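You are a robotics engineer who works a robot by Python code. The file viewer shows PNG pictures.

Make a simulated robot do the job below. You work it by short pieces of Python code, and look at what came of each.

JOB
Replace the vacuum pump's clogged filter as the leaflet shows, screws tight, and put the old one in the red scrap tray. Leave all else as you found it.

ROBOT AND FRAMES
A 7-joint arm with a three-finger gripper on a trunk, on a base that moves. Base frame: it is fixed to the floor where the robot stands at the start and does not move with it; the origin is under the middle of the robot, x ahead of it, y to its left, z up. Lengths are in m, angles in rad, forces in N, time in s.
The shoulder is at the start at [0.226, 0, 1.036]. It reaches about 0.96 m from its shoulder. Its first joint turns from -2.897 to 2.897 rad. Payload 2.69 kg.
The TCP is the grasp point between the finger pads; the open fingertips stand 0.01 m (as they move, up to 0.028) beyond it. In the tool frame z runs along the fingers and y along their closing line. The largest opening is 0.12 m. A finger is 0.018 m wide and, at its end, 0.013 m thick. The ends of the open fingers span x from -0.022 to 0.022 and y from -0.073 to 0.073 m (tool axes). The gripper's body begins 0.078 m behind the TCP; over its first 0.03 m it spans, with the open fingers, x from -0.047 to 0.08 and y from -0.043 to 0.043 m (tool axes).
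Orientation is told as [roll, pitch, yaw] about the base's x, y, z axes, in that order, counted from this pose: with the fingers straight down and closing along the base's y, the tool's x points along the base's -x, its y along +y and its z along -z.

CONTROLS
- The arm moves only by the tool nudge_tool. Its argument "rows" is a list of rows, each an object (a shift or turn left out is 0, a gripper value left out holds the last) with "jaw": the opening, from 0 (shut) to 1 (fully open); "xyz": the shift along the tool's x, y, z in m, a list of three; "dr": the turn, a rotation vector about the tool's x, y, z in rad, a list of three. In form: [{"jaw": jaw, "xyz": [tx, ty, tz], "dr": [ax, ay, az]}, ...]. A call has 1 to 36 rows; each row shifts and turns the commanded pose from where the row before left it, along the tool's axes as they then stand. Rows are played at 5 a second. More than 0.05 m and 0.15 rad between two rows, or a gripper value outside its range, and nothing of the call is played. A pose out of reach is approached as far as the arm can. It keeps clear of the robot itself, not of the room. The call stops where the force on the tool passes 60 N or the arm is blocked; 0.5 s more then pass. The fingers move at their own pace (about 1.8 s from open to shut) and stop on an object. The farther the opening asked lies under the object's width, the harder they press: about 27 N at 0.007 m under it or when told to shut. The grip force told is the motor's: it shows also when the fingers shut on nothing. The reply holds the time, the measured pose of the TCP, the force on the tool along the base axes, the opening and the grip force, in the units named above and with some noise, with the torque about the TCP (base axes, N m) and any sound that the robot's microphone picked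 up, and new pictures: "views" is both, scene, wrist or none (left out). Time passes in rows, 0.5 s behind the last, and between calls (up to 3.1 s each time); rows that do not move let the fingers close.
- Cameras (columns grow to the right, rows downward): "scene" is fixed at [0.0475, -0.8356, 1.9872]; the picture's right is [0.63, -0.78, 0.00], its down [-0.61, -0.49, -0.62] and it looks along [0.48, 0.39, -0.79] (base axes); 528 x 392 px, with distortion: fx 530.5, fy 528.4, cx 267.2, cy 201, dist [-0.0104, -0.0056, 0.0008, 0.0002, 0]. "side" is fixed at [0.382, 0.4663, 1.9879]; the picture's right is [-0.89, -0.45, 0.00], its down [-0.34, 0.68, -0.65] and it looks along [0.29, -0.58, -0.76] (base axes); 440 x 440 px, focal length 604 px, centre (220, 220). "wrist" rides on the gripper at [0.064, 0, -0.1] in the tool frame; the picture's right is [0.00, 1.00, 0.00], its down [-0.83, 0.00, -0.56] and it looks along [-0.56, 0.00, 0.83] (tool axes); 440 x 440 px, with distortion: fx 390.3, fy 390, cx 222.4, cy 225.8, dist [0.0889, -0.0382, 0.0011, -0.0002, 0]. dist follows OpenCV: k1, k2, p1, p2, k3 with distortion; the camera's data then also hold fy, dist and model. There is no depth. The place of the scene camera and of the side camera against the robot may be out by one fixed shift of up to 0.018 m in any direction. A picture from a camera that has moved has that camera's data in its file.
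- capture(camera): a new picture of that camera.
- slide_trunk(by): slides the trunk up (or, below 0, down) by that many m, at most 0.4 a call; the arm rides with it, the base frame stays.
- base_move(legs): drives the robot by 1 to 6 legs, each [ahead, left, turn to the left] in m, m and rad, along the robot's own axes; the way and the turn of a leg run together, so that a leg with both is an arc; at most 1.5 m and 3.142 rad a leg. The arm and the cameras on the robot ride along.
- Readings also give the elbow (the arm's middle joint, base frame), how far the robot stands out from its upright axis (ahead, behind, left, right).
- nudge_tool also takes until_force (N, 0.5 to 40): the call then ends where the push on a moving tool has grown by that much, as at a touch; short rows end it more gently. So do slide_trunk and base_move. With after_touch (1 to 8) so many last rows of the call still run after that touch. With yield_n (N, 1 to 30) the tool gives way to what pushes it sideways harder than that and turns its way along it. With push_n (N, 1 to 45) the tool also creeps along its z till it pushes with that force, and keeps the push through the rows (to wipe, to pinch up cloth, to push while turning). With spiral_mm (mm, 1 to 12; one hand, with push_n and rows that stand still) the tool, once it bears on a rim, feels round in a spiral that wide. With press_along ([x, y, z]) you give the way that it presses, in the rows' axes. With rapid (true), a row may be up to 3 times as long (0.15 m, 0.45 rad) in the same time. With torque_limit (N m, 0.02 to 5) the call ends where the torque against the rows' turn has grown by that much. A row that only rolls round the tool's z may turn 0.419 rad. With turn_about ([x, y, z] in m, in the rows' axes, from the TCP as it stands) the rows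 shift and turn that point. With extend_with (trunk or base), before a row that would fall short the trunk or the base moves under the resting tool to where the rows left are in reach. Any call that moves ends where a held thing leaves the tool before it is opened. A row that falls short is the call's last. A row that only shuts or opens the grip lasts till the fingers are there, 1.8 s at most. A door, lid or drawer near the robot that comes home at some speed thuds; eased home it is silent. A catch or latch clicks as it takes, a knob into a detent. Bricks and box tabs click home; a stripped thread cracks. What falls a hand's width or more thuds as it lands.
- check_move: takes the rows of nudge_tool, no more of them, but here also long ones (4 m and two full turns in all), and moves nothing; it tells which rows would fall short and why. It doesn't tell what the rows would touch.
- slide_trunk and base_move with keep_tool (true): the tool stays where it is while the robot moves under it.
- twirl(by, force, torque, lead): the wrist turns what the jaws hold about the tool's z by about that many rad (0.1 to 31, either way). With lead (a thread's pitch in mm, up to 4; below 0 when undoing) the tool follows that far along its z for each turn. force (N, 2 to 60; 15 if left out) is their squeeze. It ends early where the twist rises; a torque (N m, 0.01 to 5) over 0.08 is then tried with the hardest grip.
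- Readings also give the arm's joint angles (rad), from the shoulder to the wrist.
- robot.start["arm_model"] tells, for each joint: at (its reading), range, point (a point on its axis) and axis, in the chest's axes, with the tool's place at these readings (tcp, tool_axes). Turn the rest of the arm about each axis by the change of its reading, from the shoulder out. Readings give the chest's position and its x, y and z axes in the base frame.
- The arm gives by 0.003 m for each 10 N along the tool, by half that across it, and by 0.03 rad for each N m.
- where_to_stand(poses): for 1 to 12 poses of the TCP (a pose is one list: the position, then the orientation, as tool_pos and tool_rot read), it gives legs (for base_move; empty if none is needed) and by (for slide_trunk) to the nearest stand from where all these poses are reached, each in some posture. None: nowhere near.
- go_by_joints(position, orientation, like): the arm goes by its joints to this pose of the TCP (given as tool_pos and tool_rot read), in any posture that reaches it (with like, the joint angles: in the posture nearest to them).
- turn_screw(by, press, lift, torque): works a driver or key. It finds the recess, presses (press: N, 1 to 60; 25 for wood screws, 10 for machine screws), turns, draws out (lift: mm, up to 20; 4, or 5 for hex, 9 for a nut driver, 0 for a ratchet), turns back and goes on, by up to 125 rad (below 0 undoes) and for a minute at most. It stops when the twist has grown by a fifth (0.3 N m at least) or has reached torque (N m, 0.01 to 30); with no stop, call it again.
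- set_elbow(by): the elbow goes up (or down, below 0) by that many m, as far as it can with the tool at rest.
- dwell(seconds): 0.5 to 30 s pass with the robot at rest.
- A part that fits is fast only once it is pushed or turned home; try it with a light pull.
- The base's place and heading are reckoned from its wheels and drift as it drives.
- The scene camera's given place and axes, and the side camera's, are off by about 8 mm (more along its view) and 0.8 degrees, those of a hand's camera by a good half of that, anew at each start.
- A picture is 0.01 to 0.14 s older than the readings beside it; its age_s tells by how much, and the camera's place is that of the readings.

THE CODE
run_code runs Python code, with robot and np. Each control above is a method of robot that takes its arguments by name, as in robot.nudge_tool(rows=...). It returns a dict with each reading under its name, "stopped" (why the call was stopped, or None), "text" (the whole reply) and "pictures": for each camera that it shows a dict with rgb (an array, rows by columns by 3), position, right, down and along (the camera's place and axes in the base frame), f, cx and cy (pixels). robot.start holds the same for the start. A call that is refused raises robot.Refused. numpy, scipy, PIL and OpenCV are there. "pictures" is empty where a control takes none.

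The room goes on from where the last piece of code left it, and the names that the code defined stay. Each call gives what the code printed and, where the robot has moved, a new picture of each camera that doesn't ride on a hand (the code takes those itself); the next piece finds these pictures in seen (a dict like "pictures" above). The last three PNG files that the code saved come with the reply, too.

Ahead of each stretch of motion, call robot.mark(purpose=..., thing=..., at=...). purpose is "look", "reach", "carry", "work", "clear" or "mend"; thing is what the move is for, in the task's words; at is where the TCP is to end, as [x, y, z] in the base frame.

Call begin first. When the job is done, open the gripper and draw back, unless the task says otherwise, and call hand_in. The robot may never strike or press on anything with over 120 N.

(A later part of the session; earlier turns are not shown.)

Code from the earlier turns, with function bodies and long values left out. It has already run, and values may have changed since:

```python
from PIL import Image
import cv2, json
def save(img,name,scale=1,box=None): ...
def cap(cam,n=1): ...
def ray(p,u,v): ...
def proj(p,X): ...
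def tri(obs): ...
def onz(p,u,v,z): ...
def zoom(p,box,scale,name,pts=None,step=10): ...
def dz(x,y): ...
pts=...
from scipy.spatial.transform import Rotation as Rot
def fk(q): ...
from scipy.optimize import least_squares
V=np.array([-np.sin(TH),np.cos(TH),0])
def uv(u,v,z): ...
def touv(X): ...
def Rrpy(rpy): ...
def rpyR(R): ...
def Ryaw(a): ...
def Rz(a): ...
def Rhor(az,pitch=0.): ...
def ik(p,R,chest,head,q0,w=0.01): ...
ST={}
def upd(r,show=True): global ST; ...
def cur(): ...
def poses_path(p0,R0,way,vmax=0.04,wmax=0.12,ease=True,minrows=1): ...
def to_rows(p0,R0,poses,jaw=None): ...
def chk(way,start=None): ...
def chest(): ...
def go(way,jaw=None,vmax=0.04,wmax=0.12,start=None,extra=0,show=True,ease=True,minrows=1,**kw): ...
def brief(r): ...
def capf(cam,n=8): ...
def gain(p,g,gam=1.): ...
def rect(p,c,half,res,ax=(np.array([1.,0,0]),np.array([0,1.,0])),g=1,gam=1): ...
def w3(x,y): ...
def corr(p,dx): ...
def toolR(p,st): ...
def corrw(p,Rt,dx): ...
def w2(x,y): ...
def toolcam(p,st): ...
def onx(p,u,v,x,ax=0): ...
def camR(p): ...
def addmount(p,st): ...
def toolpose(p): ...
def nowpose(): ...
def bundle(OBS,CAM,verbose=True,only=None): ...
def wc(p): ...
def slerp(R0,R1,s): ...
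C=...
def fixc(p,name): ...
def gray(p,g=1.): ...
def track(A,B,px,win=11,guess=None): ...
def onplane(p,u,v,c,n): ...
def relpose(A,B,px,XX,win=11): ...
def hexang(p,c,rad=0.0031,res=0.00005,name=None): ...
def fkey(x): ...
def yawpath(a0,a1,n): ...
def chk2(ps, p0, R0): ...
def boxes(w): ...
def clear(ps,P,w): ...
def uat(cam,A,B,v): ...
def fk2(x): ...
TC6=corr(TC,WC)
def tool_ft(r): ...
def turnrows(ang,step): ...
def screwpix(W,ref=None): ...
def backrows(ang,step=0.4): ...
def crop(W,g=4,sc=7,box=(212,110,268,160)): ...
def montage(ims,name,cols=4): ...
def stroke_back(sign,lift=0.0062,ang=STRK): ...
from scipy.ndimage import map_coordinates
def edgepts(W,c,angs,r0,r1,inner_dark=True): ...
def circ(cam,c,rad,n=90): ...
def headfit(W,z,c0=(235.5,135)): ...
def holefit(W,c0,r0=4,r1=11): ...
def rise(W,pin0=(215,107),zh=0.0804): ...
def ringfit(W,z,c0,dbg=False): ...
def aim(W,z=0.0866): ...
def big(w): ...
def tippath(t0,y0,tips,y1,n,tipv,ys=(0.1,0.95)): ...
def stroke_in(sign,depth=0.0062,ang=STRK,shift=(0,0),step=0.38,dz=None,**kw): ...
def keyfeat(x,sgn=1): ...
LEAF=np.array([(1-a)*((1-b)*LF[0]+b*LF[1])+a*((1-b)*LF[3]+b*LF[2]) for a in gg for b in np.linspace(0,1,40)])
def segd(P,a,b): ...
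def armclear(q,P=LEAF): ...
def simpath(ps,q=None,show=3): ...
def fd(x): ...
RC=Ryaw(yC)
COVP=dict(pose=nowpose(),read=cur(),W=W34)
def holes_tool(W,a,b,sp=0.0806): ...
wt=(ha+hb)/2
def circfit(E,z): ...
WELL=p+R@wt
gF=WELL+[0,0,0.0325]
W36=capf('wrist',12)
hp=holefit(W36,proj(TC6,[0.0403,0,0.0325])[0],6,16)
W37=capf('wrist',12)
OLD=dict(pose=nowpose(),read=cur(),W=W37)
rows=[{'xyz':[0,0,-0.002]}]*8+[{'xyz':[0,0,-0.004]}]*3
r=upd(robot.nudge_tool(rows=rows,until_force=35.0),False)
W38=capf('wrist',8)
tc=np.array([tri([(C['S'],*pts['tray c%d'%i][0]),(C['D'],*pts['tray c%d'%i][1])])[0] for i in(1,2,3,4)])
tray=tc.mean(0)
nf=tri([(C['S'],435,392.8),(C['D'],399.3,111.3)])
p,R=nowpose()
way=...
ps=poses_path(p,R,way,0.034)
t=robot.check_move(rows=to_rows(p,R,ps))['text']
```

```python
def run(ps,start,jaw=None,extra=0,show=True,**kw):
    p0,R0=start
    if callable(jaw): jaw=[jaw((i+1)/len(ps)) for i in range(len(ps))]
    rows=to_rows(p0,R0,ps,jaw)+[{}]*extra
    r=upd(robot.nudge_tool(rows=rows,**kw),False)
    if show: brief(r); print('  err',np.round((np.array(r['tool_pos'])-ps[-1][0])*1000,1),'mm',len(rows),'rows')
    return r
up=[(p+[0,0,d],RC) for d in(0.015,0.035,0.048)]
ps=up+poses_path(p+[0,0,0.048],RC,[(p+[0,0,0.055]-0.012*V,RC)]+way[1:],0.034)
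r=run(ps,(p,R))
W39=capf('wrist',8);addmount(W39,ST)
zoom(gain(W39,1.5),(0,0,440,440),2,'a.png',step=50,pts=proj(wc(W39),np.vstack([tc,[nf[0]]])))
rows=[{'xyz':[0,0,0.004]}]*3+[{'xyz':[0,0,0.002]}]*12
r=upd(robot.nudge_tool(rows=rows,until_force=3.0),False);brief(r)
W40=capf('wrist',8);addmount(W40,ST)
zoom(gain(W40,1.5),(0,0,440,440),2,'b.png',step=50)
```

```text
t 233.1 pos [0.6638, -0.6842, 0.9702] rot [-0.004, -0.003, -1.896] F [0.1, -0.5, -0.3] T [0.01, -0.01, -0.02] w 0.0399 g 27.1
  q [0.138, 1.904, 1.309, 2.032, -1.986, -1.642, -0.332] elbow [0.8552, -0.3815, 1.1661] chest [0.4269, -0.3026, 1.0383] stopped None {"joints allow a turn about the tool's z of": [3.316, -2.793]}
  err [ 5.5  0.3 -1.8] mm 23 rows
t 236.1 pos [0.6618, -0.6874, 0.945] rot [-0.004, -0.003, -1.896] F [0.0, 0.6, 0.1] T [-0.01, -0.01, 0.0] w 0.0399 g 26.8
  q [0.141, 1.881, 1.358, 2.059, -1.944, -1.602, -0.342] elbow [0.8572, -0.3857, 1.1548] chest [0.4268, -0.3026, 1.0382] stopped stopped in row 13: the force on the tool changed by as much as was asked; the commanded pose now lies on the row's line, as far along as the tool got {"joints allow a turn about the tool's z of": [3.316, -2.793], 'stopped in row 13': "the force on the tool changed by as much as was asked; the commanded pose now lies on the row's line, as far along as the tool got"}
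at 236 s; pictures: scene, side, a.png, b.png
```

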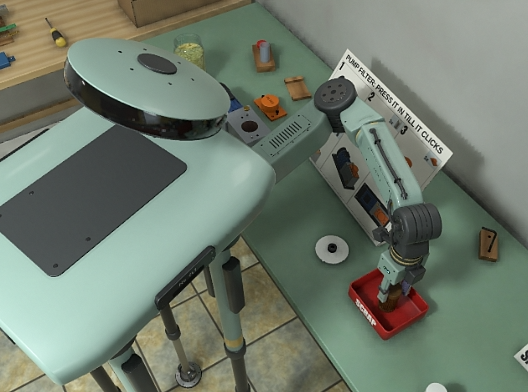

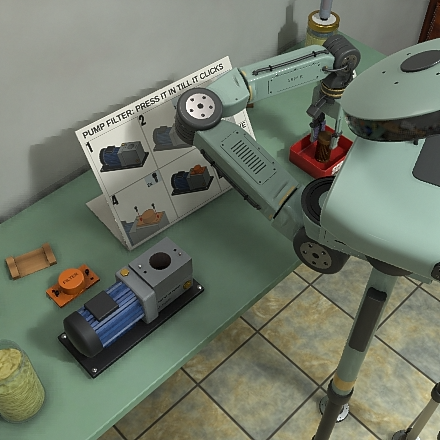

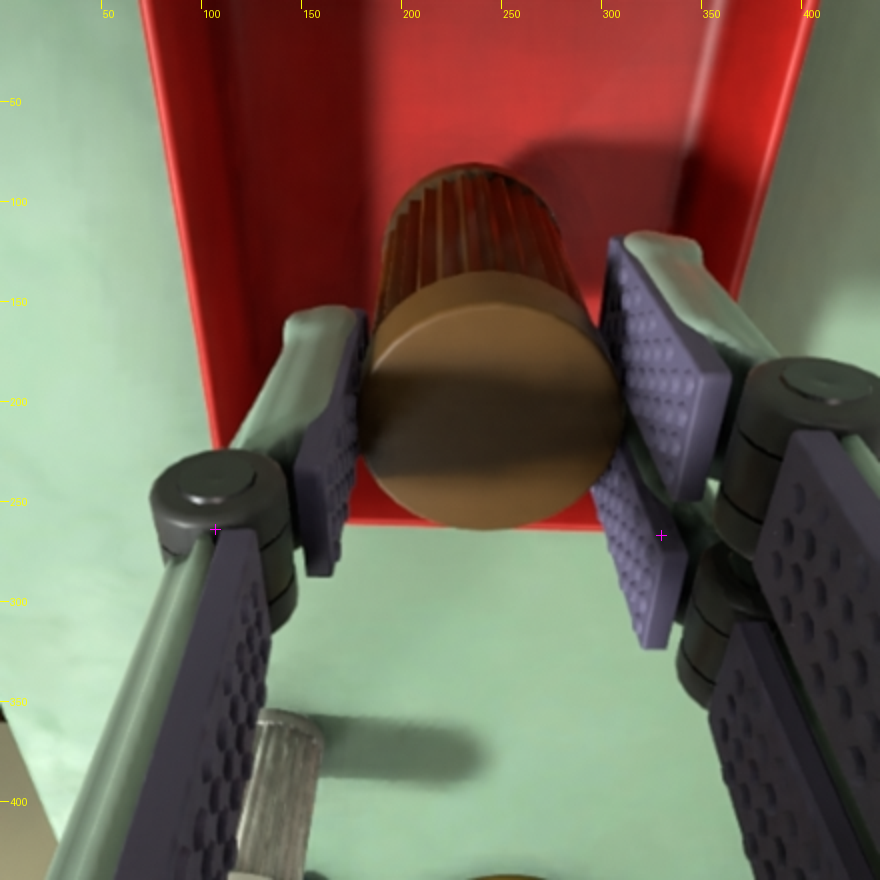

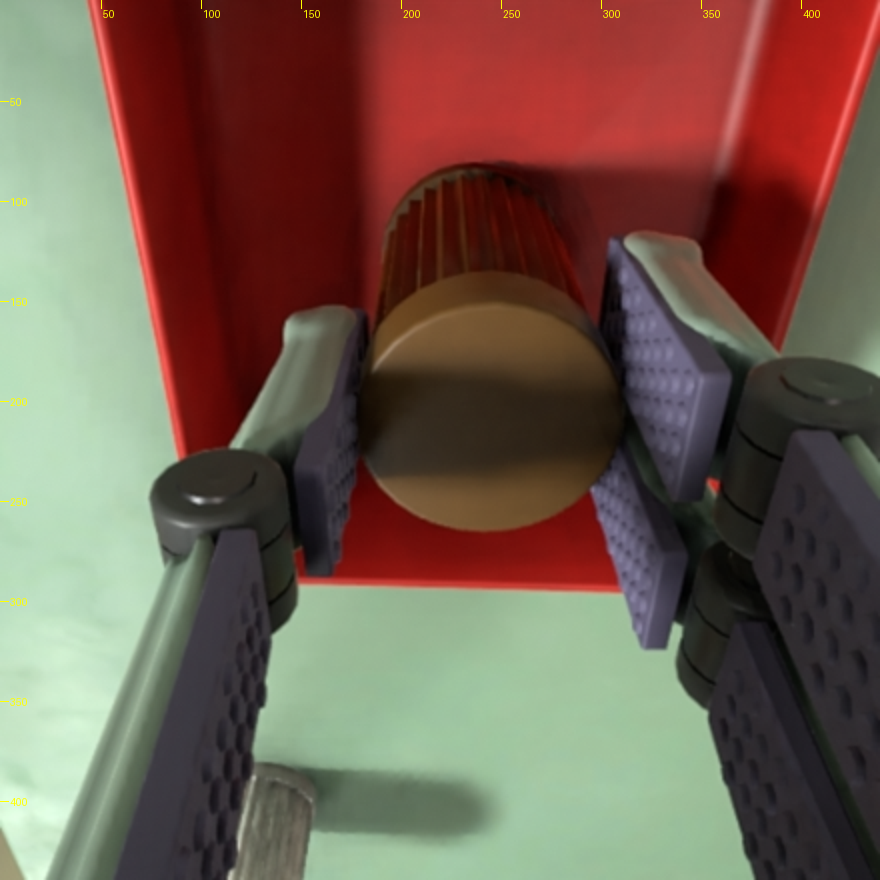

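```python
robot.mark(purpose='clear',thing='old filter',at=[0.66,-0.687,0.99])
r=upd(robot.nudge_tool(rows=[{'xyz':[0,0,0.0005]},{'jaw':0.5}]),False)
p,R=nowpose()
robot.mark(purpose='reach',thing='new filter',at=[0.5185,-0.872,0.945])
way=[(p+[0,0,0.042],RC),(np.array([0.60,-0.77,0.998]),RC),(np.array([0.5185,-0.872,0.988]),RC)]
ps=poses_path(p,R,way,0.03);print(np.round([a for a,b in ps],3))
r=run(ps,(p,R),jaw=0.5)
W41=capf('wrist',12);addmount(W41,ST)
zoom(gain(W41,1.2),(0,0,440,440),3,'a.png',step=50)
```

```text
[[ 0.661 -0.686  0.959]
 [ 0.661 -0.686  0.987]
 [ 0.646 -0.707  0.994]
 [ 0.63  -0.73   0.996]
 [ 0.613 -0.752  0.998]
 [ 0.596 -0.775  0.998]
 [ 0.579 -0.797  0.997]
 [ 0.562 -0.819  0.996]
 [ 0.545 -0.84   0.994]
 [ 0.527 -0.861  0.99 ]
 [ 0.519 -0.872  0.988]]
t 239.6 pos [0.52, -0.8729, 0.9871] rot [0.006, 0.009, -1.904] F [-0.3, 0.3, -0.5] T [-0.02, -0.01, 0.02] w 0.0596 g 0.0
  q [0.859, 1.95, 1.534, 1.375, -1.937, -1.686, -0.354] elbow [0.718, -0.5779, 1.1728] chest [0.4268, -0.3027, 1.0382] stopped None {"joints allow a turn about the tool's z of": [3.316, -2.618]}
  err [ 1.5 -0.9 -0.9] mm 11 rows
at 240 s; pictures: scene, side, a.png
```

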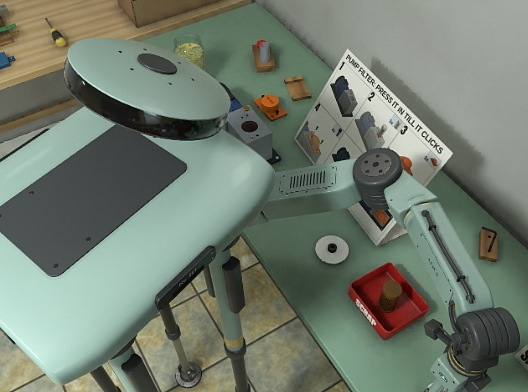

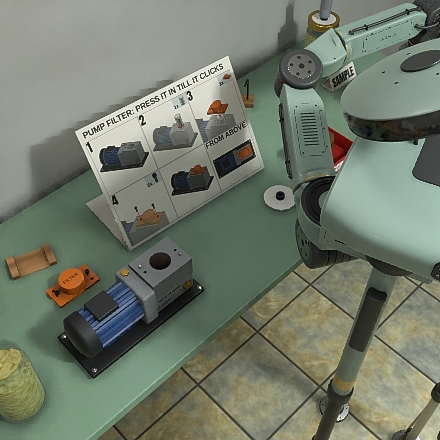

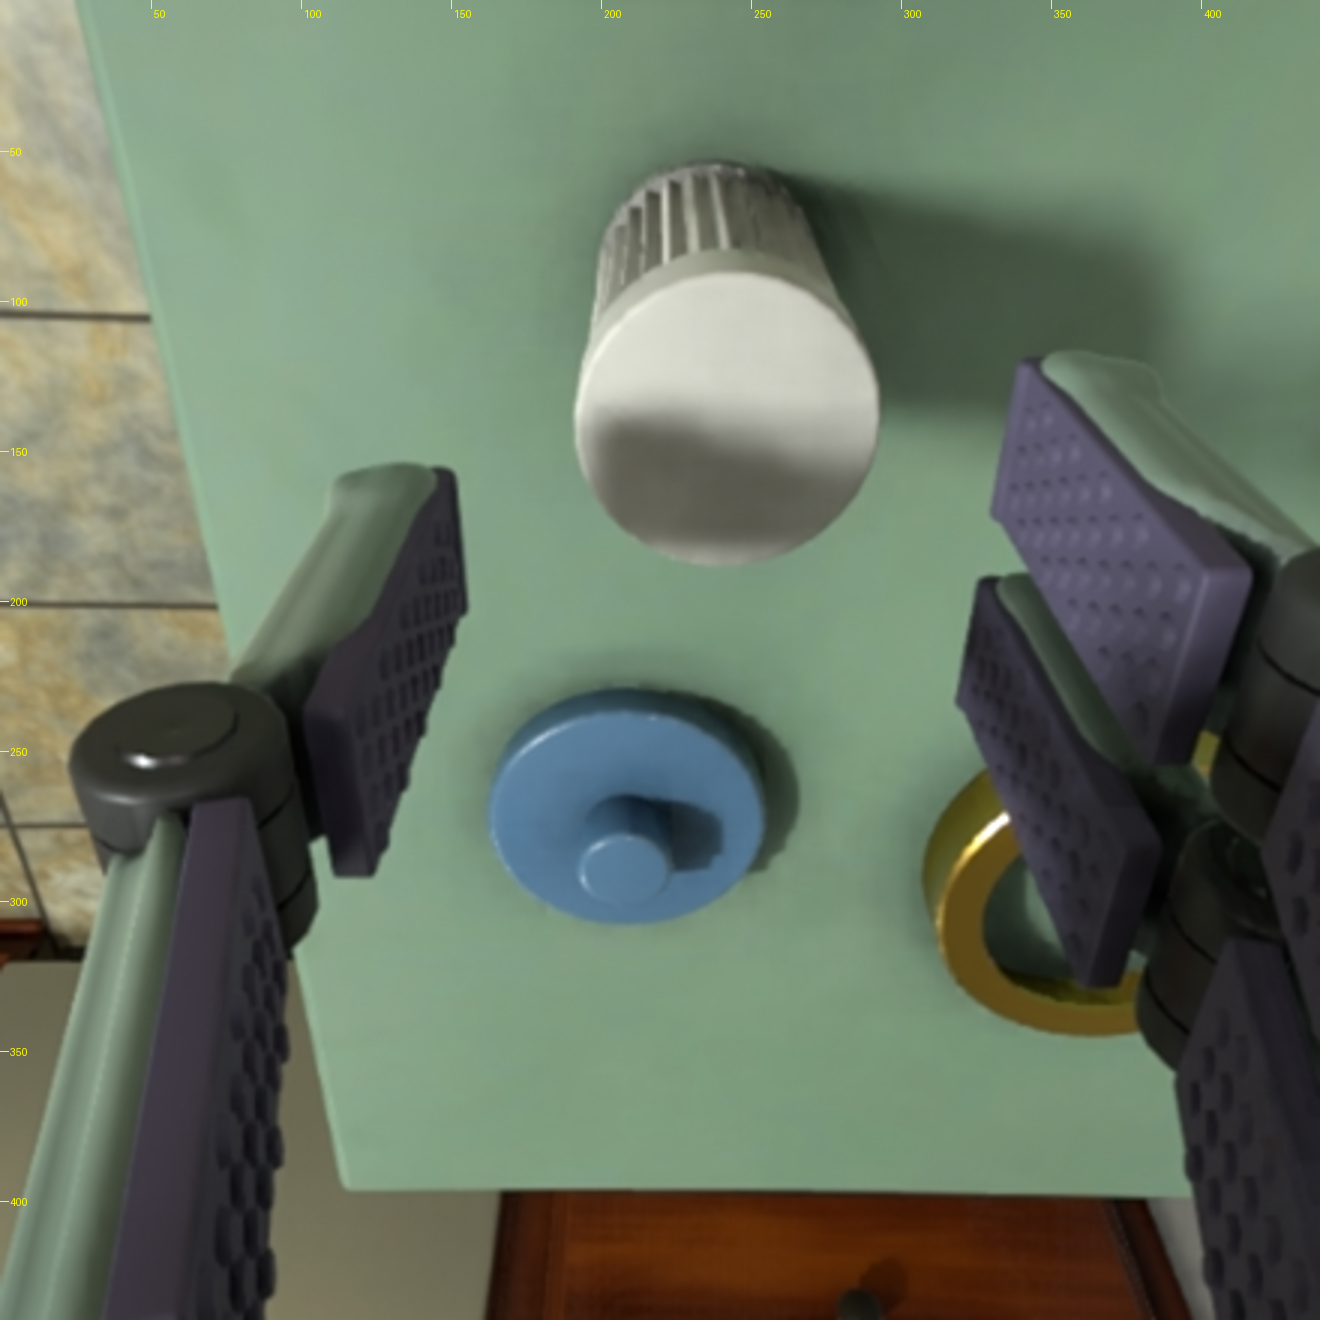

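```python
def rim(W,c,r0,r1,angs,sign=1,ch=None):
    im=cv2.GaussianBlur((W['f32'].mean(2) if ch is None else ch).astype(np.float32),(0,0),0.6);rr=np.arange(r0,r1,0.1);out=[]
    for a in np.radians(angs):
        P=np.array(c)+rr[:,None]*np.array([np.sin(a),-np.cos(a)]);g=np.gradient(map_coordinates(im,[P[:,1],P[:,0]],order=1));out.append(P[np.argmax(sign*g)])
    return np.array(out)
f=W41['f32'];green=(f[...,1]-(f[...,0]+f[...,2])/2)/(f[...,1]+5)
E=rim(W41,w3(728,420),42,58,np.arange(80,281,10),1,green)
def circ_r(E,rad,z0):
    s=least_squares(lambda x:(np.linalg.norm(np.array([onx(TC6,*e,x[2],2)[:2] for e in E])-x[:2],axis=1)-rad)*1e3,[0,0,z0],x_scale=1e-3,loss='soft_l1',f_scale=0.2);return s.x,np.abs(s.fun).max().round(2)
top,e=circ_r(E,0.0201,0.05);p,R=toolpose(W41);print(top,e,p+R@top)
nfp=p+R@top;zt_=np.clip(nfp[2],0.935,0.939)
nfp=onz(wc(W41),*proj(TC6,top)[0],zt_);print(nfp)
r=go([(nfp+[0,0,0.027],RC),(nfp+[0,0,0.009],RC)],start=(p,R),vmax=0.018,extra=1)
W42=capf('wrist',12);addmount(W42,ST)
f=W42['f32'];green=(f[...,1]-(f[...,0]+f[...,2])/2)/(f[...,1]+5)
c0=proj(TC6,[0,0,0.009])[0]
E=rim(W42,c0-[0,4],48,72,np.r_[np.arange(140,241,10)],1,green);print(circ_r(E,0.0201,0.009),circfit(E,0.009))
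zoom(gain(W42,1.3),(60,0,420,320),3,'a.png',step=20,pts=np.vstack([circ(TC6,[0,0,0.009],0.0201,24)]))
```

```text
[0.0039 0.0011 0.051 ] 0.44 [ 0.5211 -0.8686  0.9356]
[ 0.5211 -0.8686  0.9356]
t 241.0 pos [0.5225, -0.8671, 0.946] rot [-0.006, -0.009, -1.904] F [0.2, 0.2, -0.5] T [-0.01, 0.0, 0.02] w 0.0596 g 0.2
  q [0.813, 1.901, 1.56, 1.468, -1.899, -1.604, -0.384] elbow [0.7355, -0.5717, 1.1544] chest [0.4269, -0.3026, 1.0383] stopped None {"joints allow a turn about the tool's z of": [3.316, -2.618]}
  err [1.4 1.5 1.4] mm [-0.0065  0.0086 -0.0015] 5 rows
(array([-0.0032,  0.0003,  0.0116]), np.float64(0.26)) (array([-0.0016,  0.0001,  0.0196]), np.float64(0.24))
at 241 s; pictures: scene, side, a.png
```

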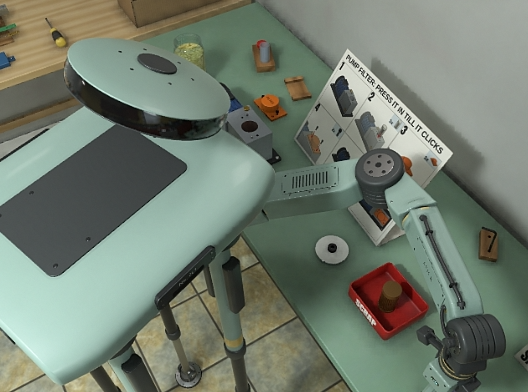

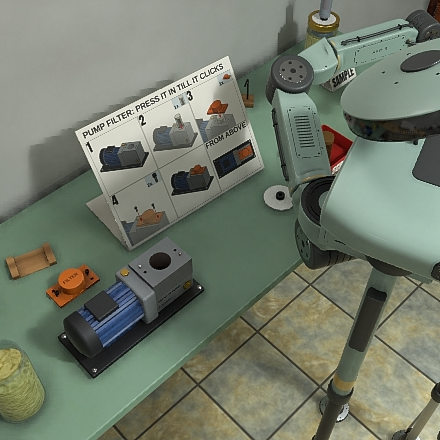

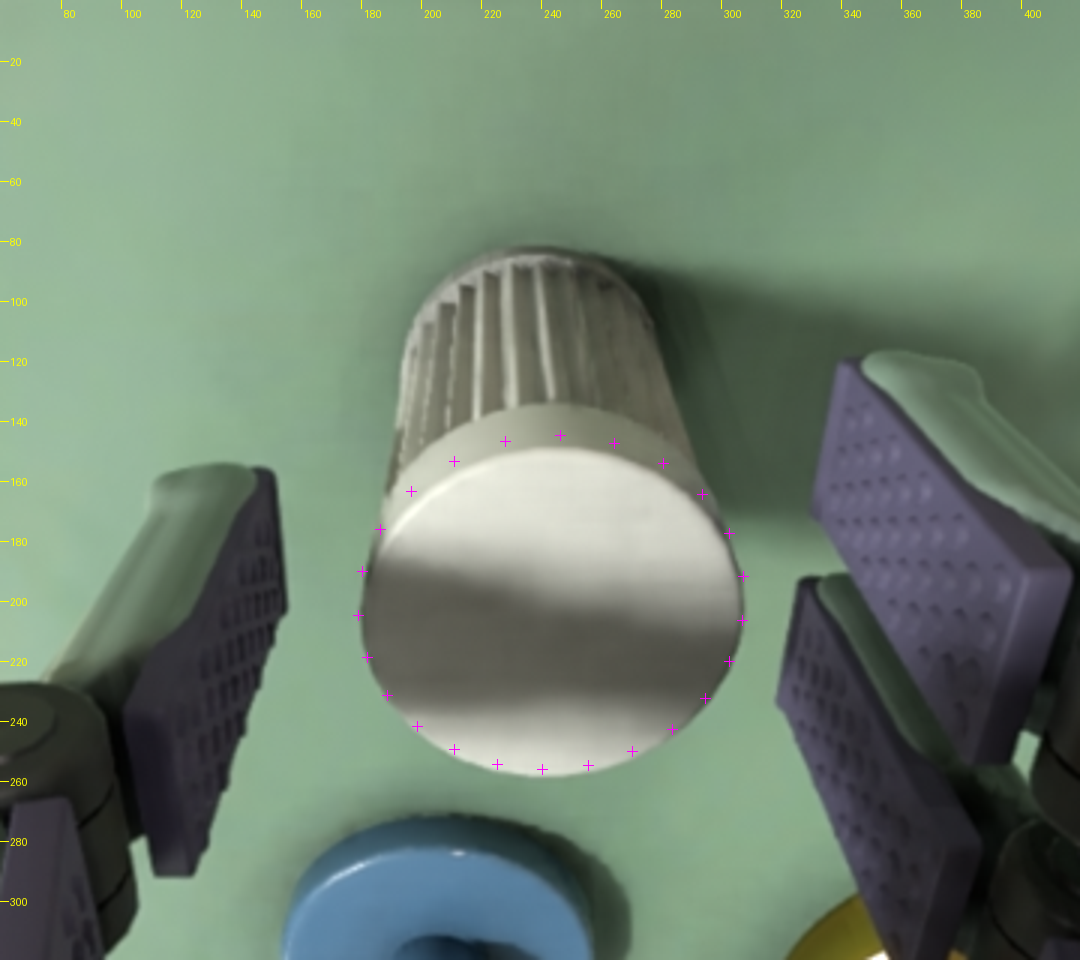

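```python
Rn=Rrpy(ST['tool_rot']);dr=Rot.from_matrix(Rn.T@RC).as_rotvec();print(dr)
r=upd(robot.nudge_tool(rows=[{'xyz':[-0.0016,0.0003,0.0005],'dr':[float(x) for x in dr*0.9],'jaw':0.42},{'jaw':0.2},{}]),False);brief(r)
W43=capf('wrist',8);addmount(W43,ST)
zoom(gain(W43,1.3),(100,40,400,300),3,'a.png',step=20,pts=np.vstack([circ(TC6,[0,0,0.009],0.0201,24),circ(TC6,[0,0,0.085],0.0201,24)]))
p,R=nowpose();p=(p+np.array(ST['tool_pos']))/2
WELL=OLD['pose'][0]*[1,1,0]+[0,0,0.9705];print(WELL,OLD['read'][0])
above=WELL+[0,0,0.085+0.018]
way=[(p+[0,0,0.05],RC),(uv(0.83,-0.50,1.055),RC),(uv(0.865,-0.28,1.078),RC),(uv(0.865,-0.06,1.082),RC),(above+[0,0,0.006],RC),(above,RC)]
ps=poses_path(p,RC,way,0.036);print(np.round([touv(a) for a,b in ps],3),clear(ps,LEAF,0.04));t=robot.check_move(rows=to_rows(p,RC,ps))['text'];print(t)
```

```text
[-0.006   0.009  -0.0015]
t 242.1 pos [0.5215, -0.8693, 0.9457] rot [-0.001, -0.002, -1.903] F [0.4, 0.1, 0.4] T [0.03, 0.01, 0.01] w 0.04 g 26.7
  q [0.826, 1.901, 1.566, 1.456, -1.899, -1.611, -0.384] elbow [0.7317, -0.5779, 1.1546] chest [0.4269, -0.3026, 1.0383] stopped None {'mean force': [0.37, 0.06, 0.28], "joints allow a turn about the tool's z of": [3.316, -2.618]}
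[ 0.8237 -0.1406  0.9705] [ 0.825  -0.1403  1.0027]
[[ 0.783 -0.644  0.964]
 [ 0.783 -0.644  0.999]
 [ 0.791 -0.62   1.022]
 [ 0.802 -0.589  1.035]
 [ 0.813 -0.557  1.043]
 [ 0.823 -0.524  1.05 ]
 [ 0.832 -0.491  1.057]
 [ 0.84  -0.457  1.062]
 [ 0.847 -0.423  1.067]
 [ 0.852 -0.388  1.071]
 [ 0.858 -0.354  1.074]
 [ 0.862 -0.319  1.076]
 [ 0.865 -0.284  1.078]
 [ 0.867 -0.249  1.079]
 [ 0.869 -0.214  1.08 ]
 [ 0.87  -0.179  1.081]
 [ 0.871 -0.144  1.081]
 [ 0.87  -0.109  1.082]
 [ 0.867 -0.074  1.082]
 [ 0.862 -0.039  1.082]
 [ 0.855 -0.004  1.082]
 [ 0.848  0.03   1.082]
 [ 0.841  0.064  1.082]
 [ 0.834  0.099  1.081]
 [ 0.826  0.133  1.081]
 [ 0.823  0.144  1.074]] [316 326 311 287 263 240 221 194 168 146 130 122 120 120 120 122 124 128 132 139 146 155 163 172 180 179]
every row is in reach
at 242 s; pictures: scene, side, a.png
```

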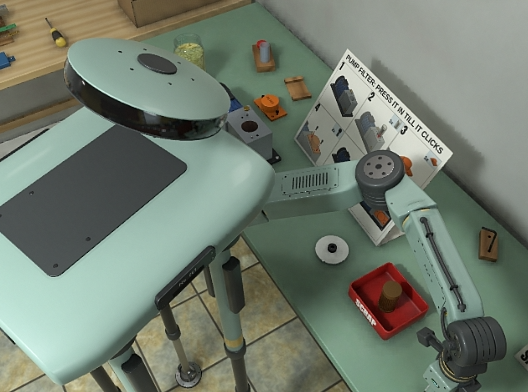

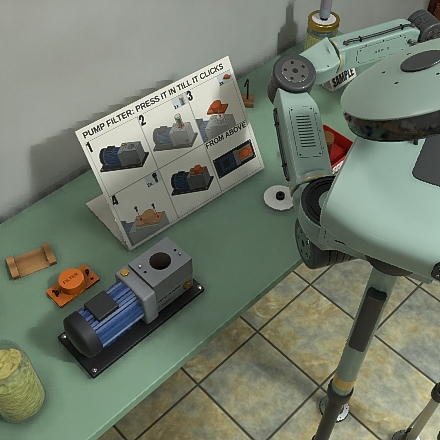

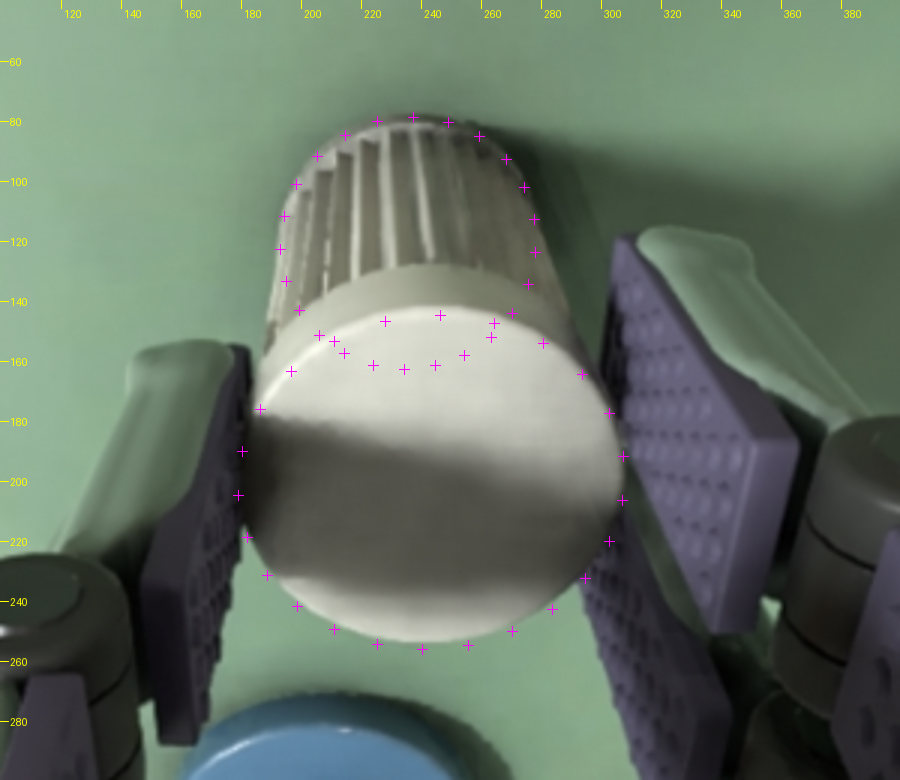

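```python
robot.mark(purpose='carry',thing='new filter into the pump',at=[0.8237,-0.1406,1.008])
r=run(ps,(p,RC),extra=1)
W44=capf('wrist',12);addmount(W44,ST)
zt44=ST['tool_pos'][2]-0.9705
hp=holefit(W44,proj(TC6,[0.0403,0,zt44])[0],3,12);print(hp,onx(TC6,*hp,zt44,2),zt44)
zoom(gain(W44,1.3),(140,0,340,200),6,'a.png',step=10,pts=np.vstack([circ(TC6,[0,0,zt44],0.0228,24),[hp]]))
```

```text
t 247.8 pos [0.8204, -0.1404, 1.0775] rot [0.004, 0.001, -1.903] F [-0.3, -0.4, 0.4] T [0.01, -0.03, 0.0] w 0.04 g 27.1
  q [-1.655, 1.932, 0.976, 2.056, -2.192, -1.871, 1.295] elbow [0.5266, 0.0285, 1.1848] chest [0.4269, -0.3025, 1.0377] stopped None {"joints allow a turn about the tool's z of": [1.745, 0.0]}
  err [-3.3  0.2  4. ] mm 27 rows
[242.3537  21.4073] [0.0396 0.0023 0.107 ] 0.10699999999999987
at 248 s; pictures: scene, side, a.png
```

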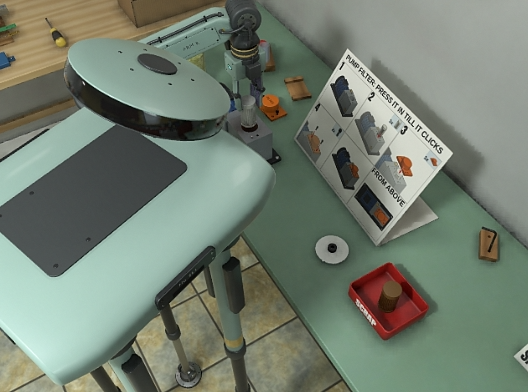

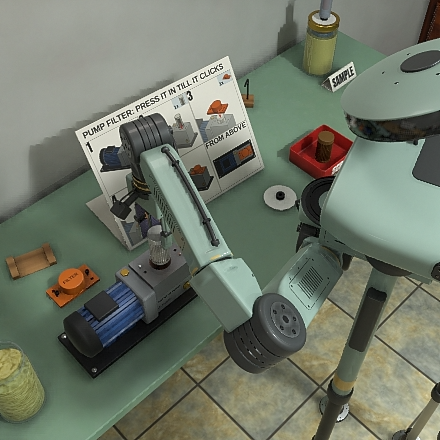

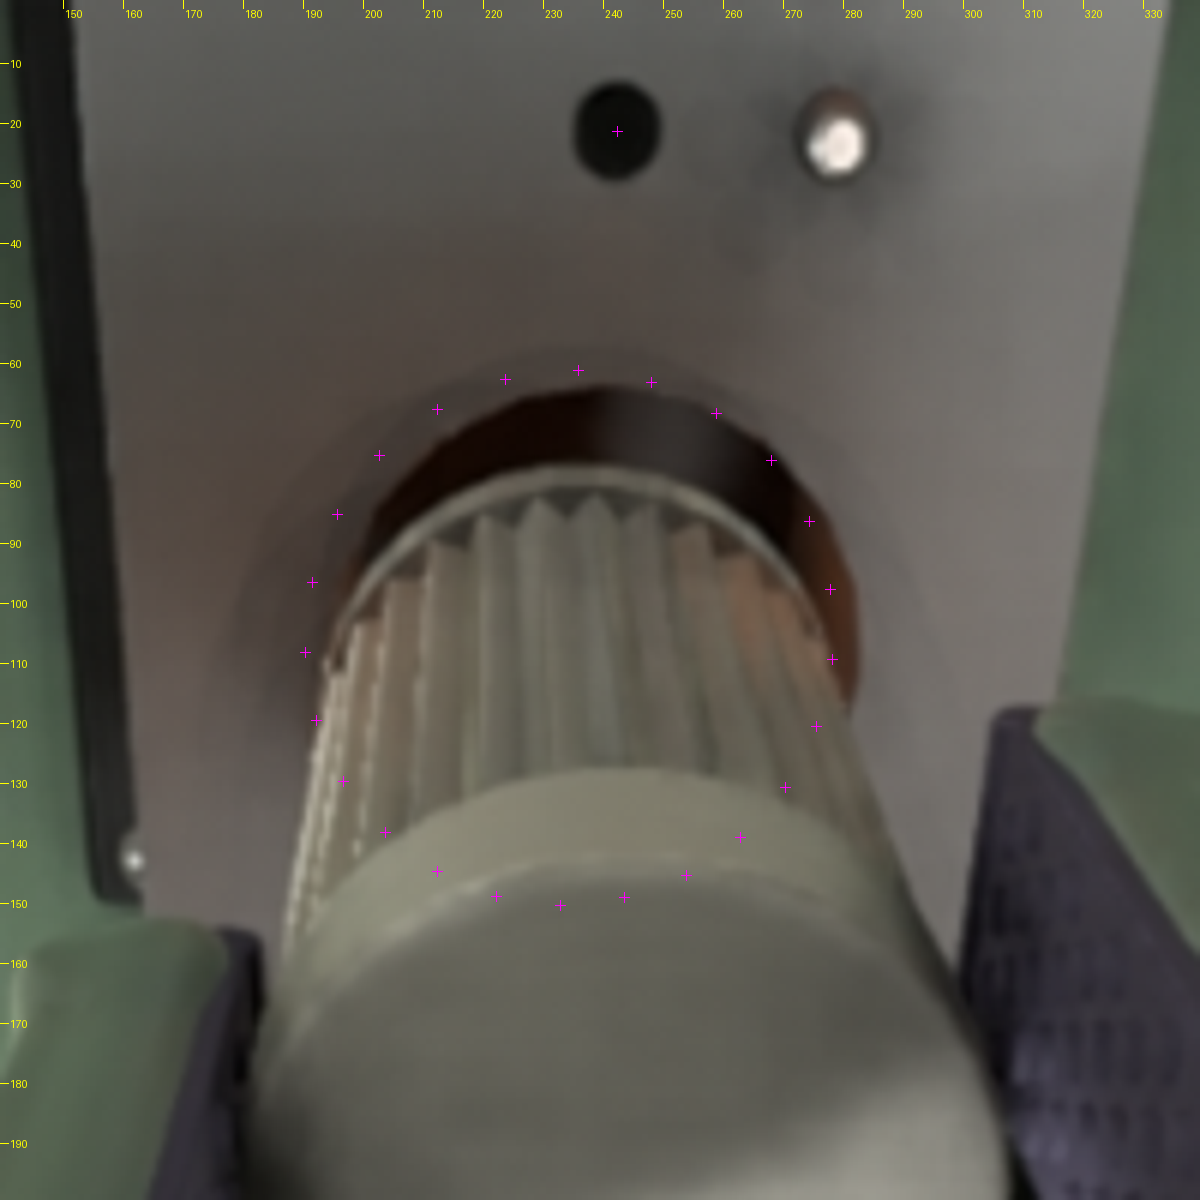

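```python
rows=[{'xyz':[-0.0006,0.0017,0.004]}]+[{'xyz':[0,0,0.005]}]*9
r=upd(robot.nudge_tool(rows=rows,until_force=4.0),False);brief(r)
W45=capf('wrist',12);addmount(W45,ST)
zt45=ST['tool_pos'][2]-0.9705
hp=holefit(W45,proj(TC6,[0.0403,0,zt45])[0],3,14);print(hp,onx(TC6,*hp,zt45,2),zt45)
zoom(gain(W45,1.3),(140,0,340,200),5,'a.png',step=10,pts=np.vstack([circ(TC6,[0,0,zt45],0.0228,24),[hp]]))
```

```text
t 250.3 pos [0.8234, -0.1426, 1.0255] rot [0.004, 0.001, -1.903] F [0.4, -0.9, 0.3] T [-0.01, 0.02, 0.02] w 0.04 g 27.0
  q [-1.665, 1.874, 1.063, 2.154, -2.114, -1.792, 1.276] elbow [0.5224, 0.0373, 1.1619] chest [0.4269, -0.3027, 1.0383] stopped None {"joints allow a turn about the tool's z of": [1.745, -0.349]}
[242.0902  38.3449] [ 0.0404 -0.0001  0.055 ] 0.05500000000000005
at 250 s; pictures: scene, side, a.png
```

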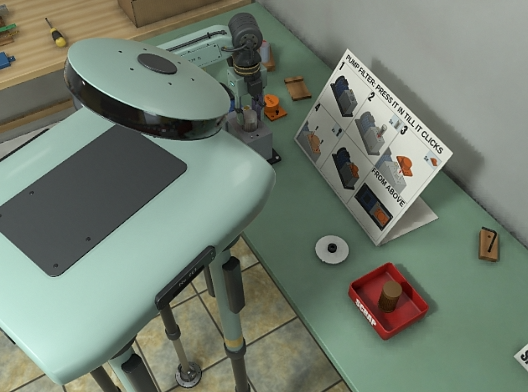

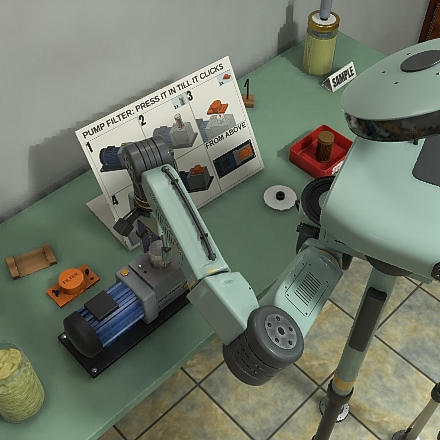

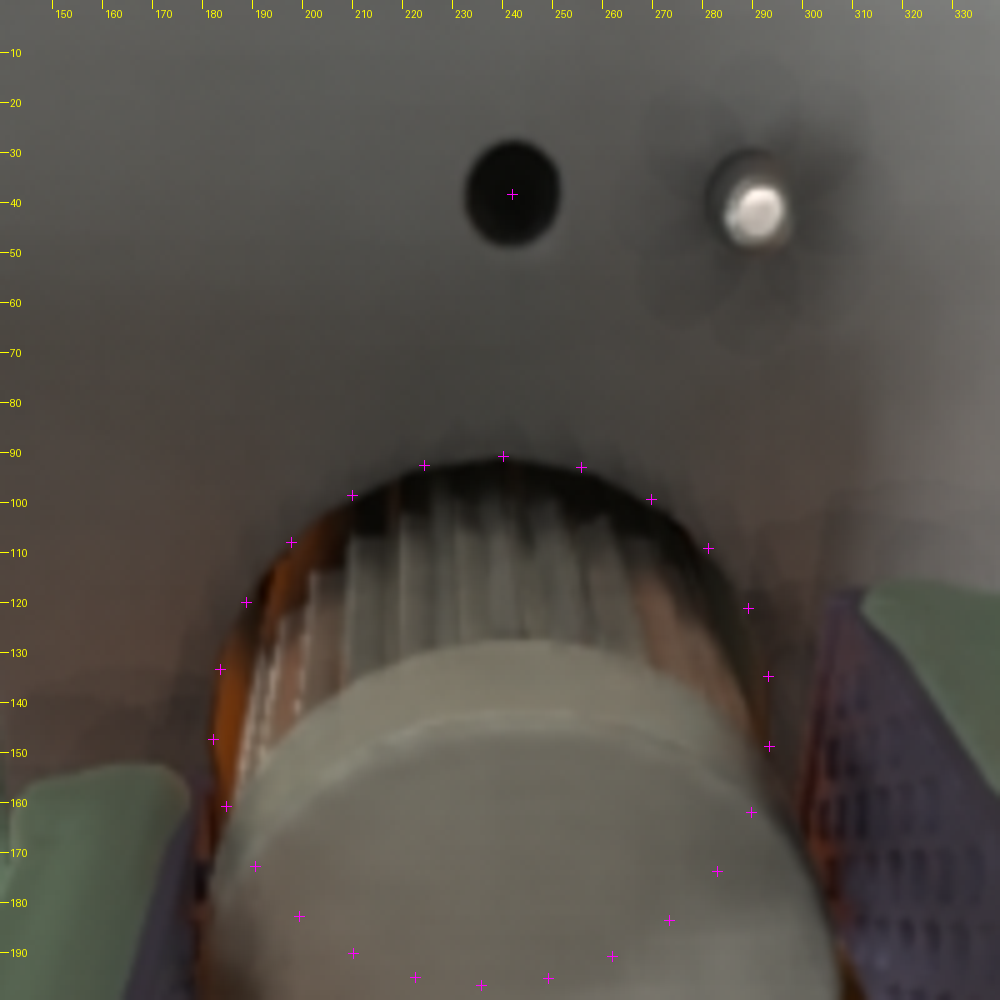

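```python
robot.mark(purpose='work',thing='new filter (press till it clicks)',at=[0.8235,-0.1415,1.0075])
rows=[{'xyz':[0,0,0.004]}]*3+[{'xyz':[0,0,0.0015]}]*11
r=upd(robot.nudge_tool(rows=rows,until_force=25.0),False);brief(r)
W46=capf('wrist',12);addmount(W46,ST)
zt=ST['tool_pos'][2]-0.9705
hp=holefit(W46,proj(TC6,[0.0403,0,zt])[0],3,16);print(hp,onx(TC6,*hp,zt,2),zt)
zoom(gain(W46,1.3),(100,0,400,300),3,'a.png',step=20,pts=np.vstack([circ(TC6,[0,0,0.0105],0.0201,24),[hp]]))
```

```text
t 253.7 pos [0.8236, -0.1423, 1.0087] rot [0.006, 0.003, -1.903] F [1.2, -1.2, -2.0] T [-0.01, -0.08, 0.01] w 0.04 g 27.2
  q [-1.67, 1.852, 1.091, 2.183, -2.082, -1.77, 1.269] elbow [0.5226, 0.043, 1.1571] chest [0.427, -0.3026, 1.038] stopped stopped in row 14: the force on the tool changed by as much as was asked; the commanded pose now lies on the row's line, as far along as the tool got {"joints allow a turn about the tool's z of": [1.745, -0.524], 'heard': 'snap', 'stopped in row 14': "the force on the tool changed by as much as was asked; the commanded pose now lies on the row's line, as far along as the tool got"}
[244.5957  49.753 ] [ 0.0397 -0.      0.0382] 0.0381999999999999
at 254 s; pictures: scene, side, a.png
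```

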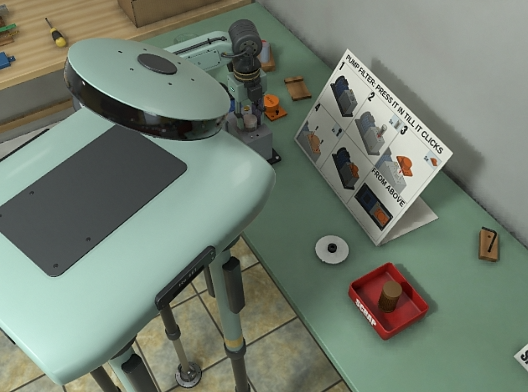

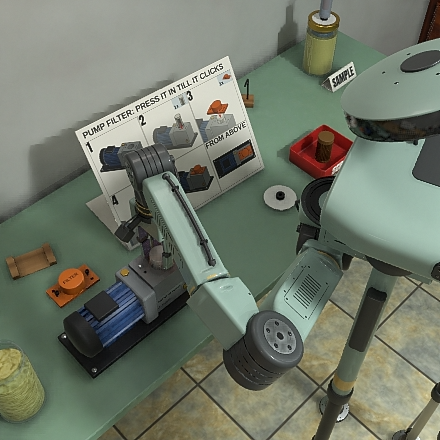

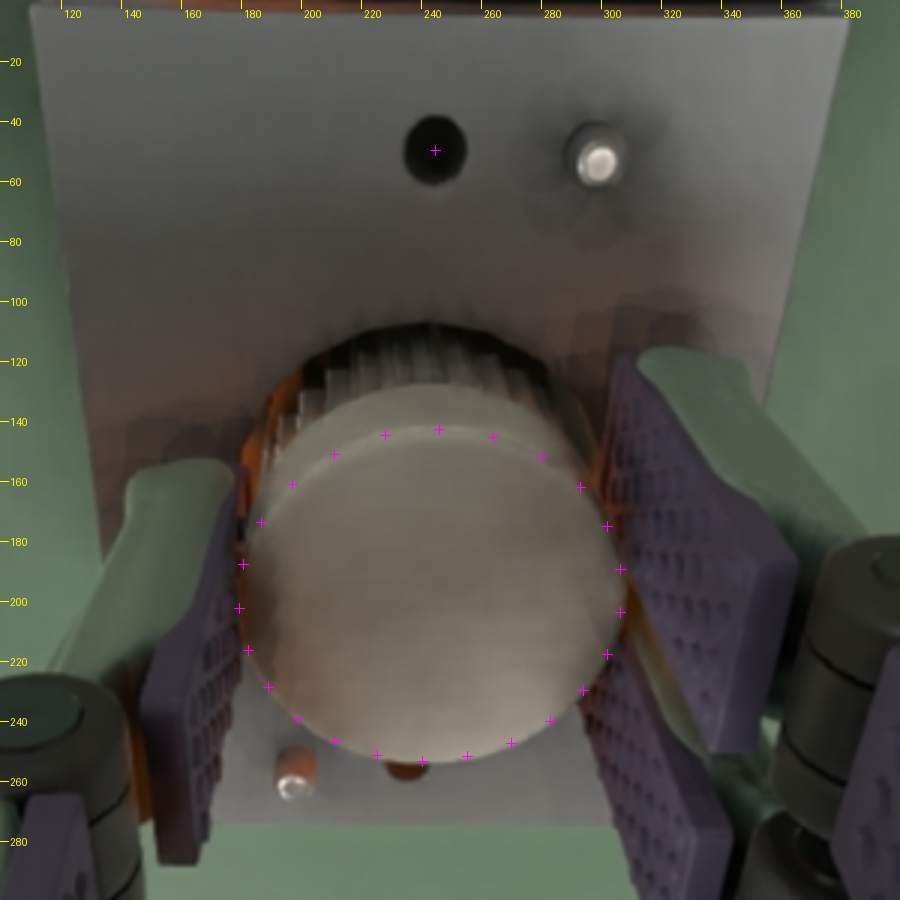

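```python
robot.mark(purpose='work',thing='new filter (light pull to check)',at=[0.8235,-0.1415,1.009])
r=upd(robot.nudge_tool(rows=[{'xyz':[0,0,-0.0004]}]*8,until_force=3.0),False);brief(r)
W47=capf('wrist',8)
hp2=holefit(W47,hp,3,16);print(hp,hp2)
```

```text
t 254.6 pos [0.8237, -0.1421, 1.0088] rot [0.006, 0.001, -1.903] F [-0.6, -0.6, -3.4] T [-0.04, -0.02, 0.01] w 0.04 g 26.7
  q [-1.669, 1.85, 1.093, 2.182, -2.082, -1.772, 1.271] elbow [0.5226, 0.043, 1.1571] chest [0.427, -0.3026, 1.0382] stopped stopped in row 2: the force on the tool changed by as much as was asked; the commanded pose now lies on the row's line, as far along as the tool got {"joints allow a turn about the tool's z of": [1.745, -0.524], 'stopped in row 2': "the force on the tool changed by as much as was asked; the commanded pose now lies on the row's line, as far along as the tool got"}
[244.5957  49.753 ] [244.4212  50.1728]
at 255 s; pictures: scene, side
```

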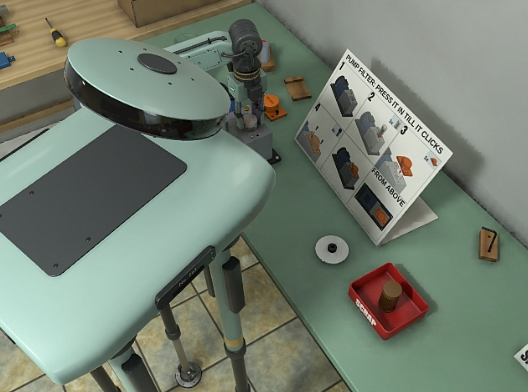

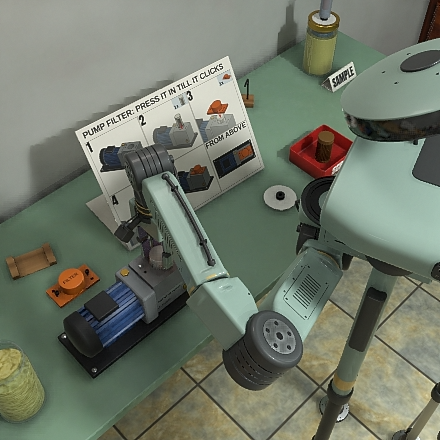

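```python
robot.mark(purpose='clear',thing='new filter',at=[0.8235,-0.1415,1.055])
r=upd(robot.nudge_tool(rows=[{'xyz':[0,0,0.001]},{'jaw':0.48}]),False);brief(r)
W48=capf('wrist',8)
p,R=nowpose();p=(p+np.array(ST['tool_pos']))/2;R=slerp(R,Rrpy(ST['tool_rot']),0.5)
cp=(COVP['pose'][0]+COVP['read'][0])/2;Rcp=Ryaw(-1.898);print(COVP['pose'][0],rpyR(COVP['pose'][1]))
robot.mark(purpose='reach',thing='filter cover',at=[float(x) for x in cp])
way=[(p+[0,0,0.04],RC),(uv(0.90,0.215,1.052),RC),(cp+[0,0,0.11],Rcp),(cp+[0,0,0.035],Rcp)]
ps=poses_path(p,R,way,0.03);print(np.round([touv(a) for a,b in ps],3))
r=run(ps,(p,R),jaw=lambda s:0.48 if s<0.3 else 0.62,extra=1)
W49=capf('wrist',10);addmount(W49,ST)
zoom(gain(W49,1.5),(60,0,420,320),3,'a.png',step=20)
zoom(gain(W48,1.5),(100,0,400,300),2,'b.png',step=20)
```

```text
t 255.4 pos [0.8233, -0.1426, 1.0093] rot [0.006, 0.001, -1.903] F [-0.7, 0.5, -0.5] T [0.02, -0.01, 0.03] w 0.0579 g 0.1
  q [-1.669, 1.852, 1.089, 2.182, -2.086, -1.775, 1.271] elbow [0.5226, 0.043, 1.1571] chest [0.4268, -0.3026, 1.0383] stopped None {"joints allow a turn about the tool's z of": [1.745, -0.524]}
[ 1.0065 -0.0606  0.9033] [ 0.0037 -0.0005 -1.8982]
[[0.823 0.143 1.024]
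 [0.826 0.146 1.05 ]
 [0.848 0.167 1.051]
 [0.87  0.187 1.052]
 [0.892 0.207 1.052]
 [0.913 0.228 1.05 ]
 [0.934 0.248 1.044]
 [0.955 0.267 1.033]
 [0.969 0.281 1.012]
 [0.969 0.281 0.982]
 [0.969 0.281 0.952]
 [0.969 0.281 0.938]]
t 258.4 pos [1.0067, -0.0592, 0.9377] rot [0.001, 0.001, -1.897] F [-0.1, -0.2, 0.1] T [0.03, -0.01, -0.02] w 0.0742 g 0.1
  q [-1.279, 1.773, 1.424, 1.59, -1.775, -1.71, 1.56] elbow [0.6624, 0.0241, 1.1168] chest [0.4269, -0.3027, 1.0383] stopped None {"joints allow a turn about the tool's z of": [1.396, -3.491]}
  err [-0.1  1.9  0.1] mm 13 rows
at 258 s; pictures: scene, side, a.png, b.png
```

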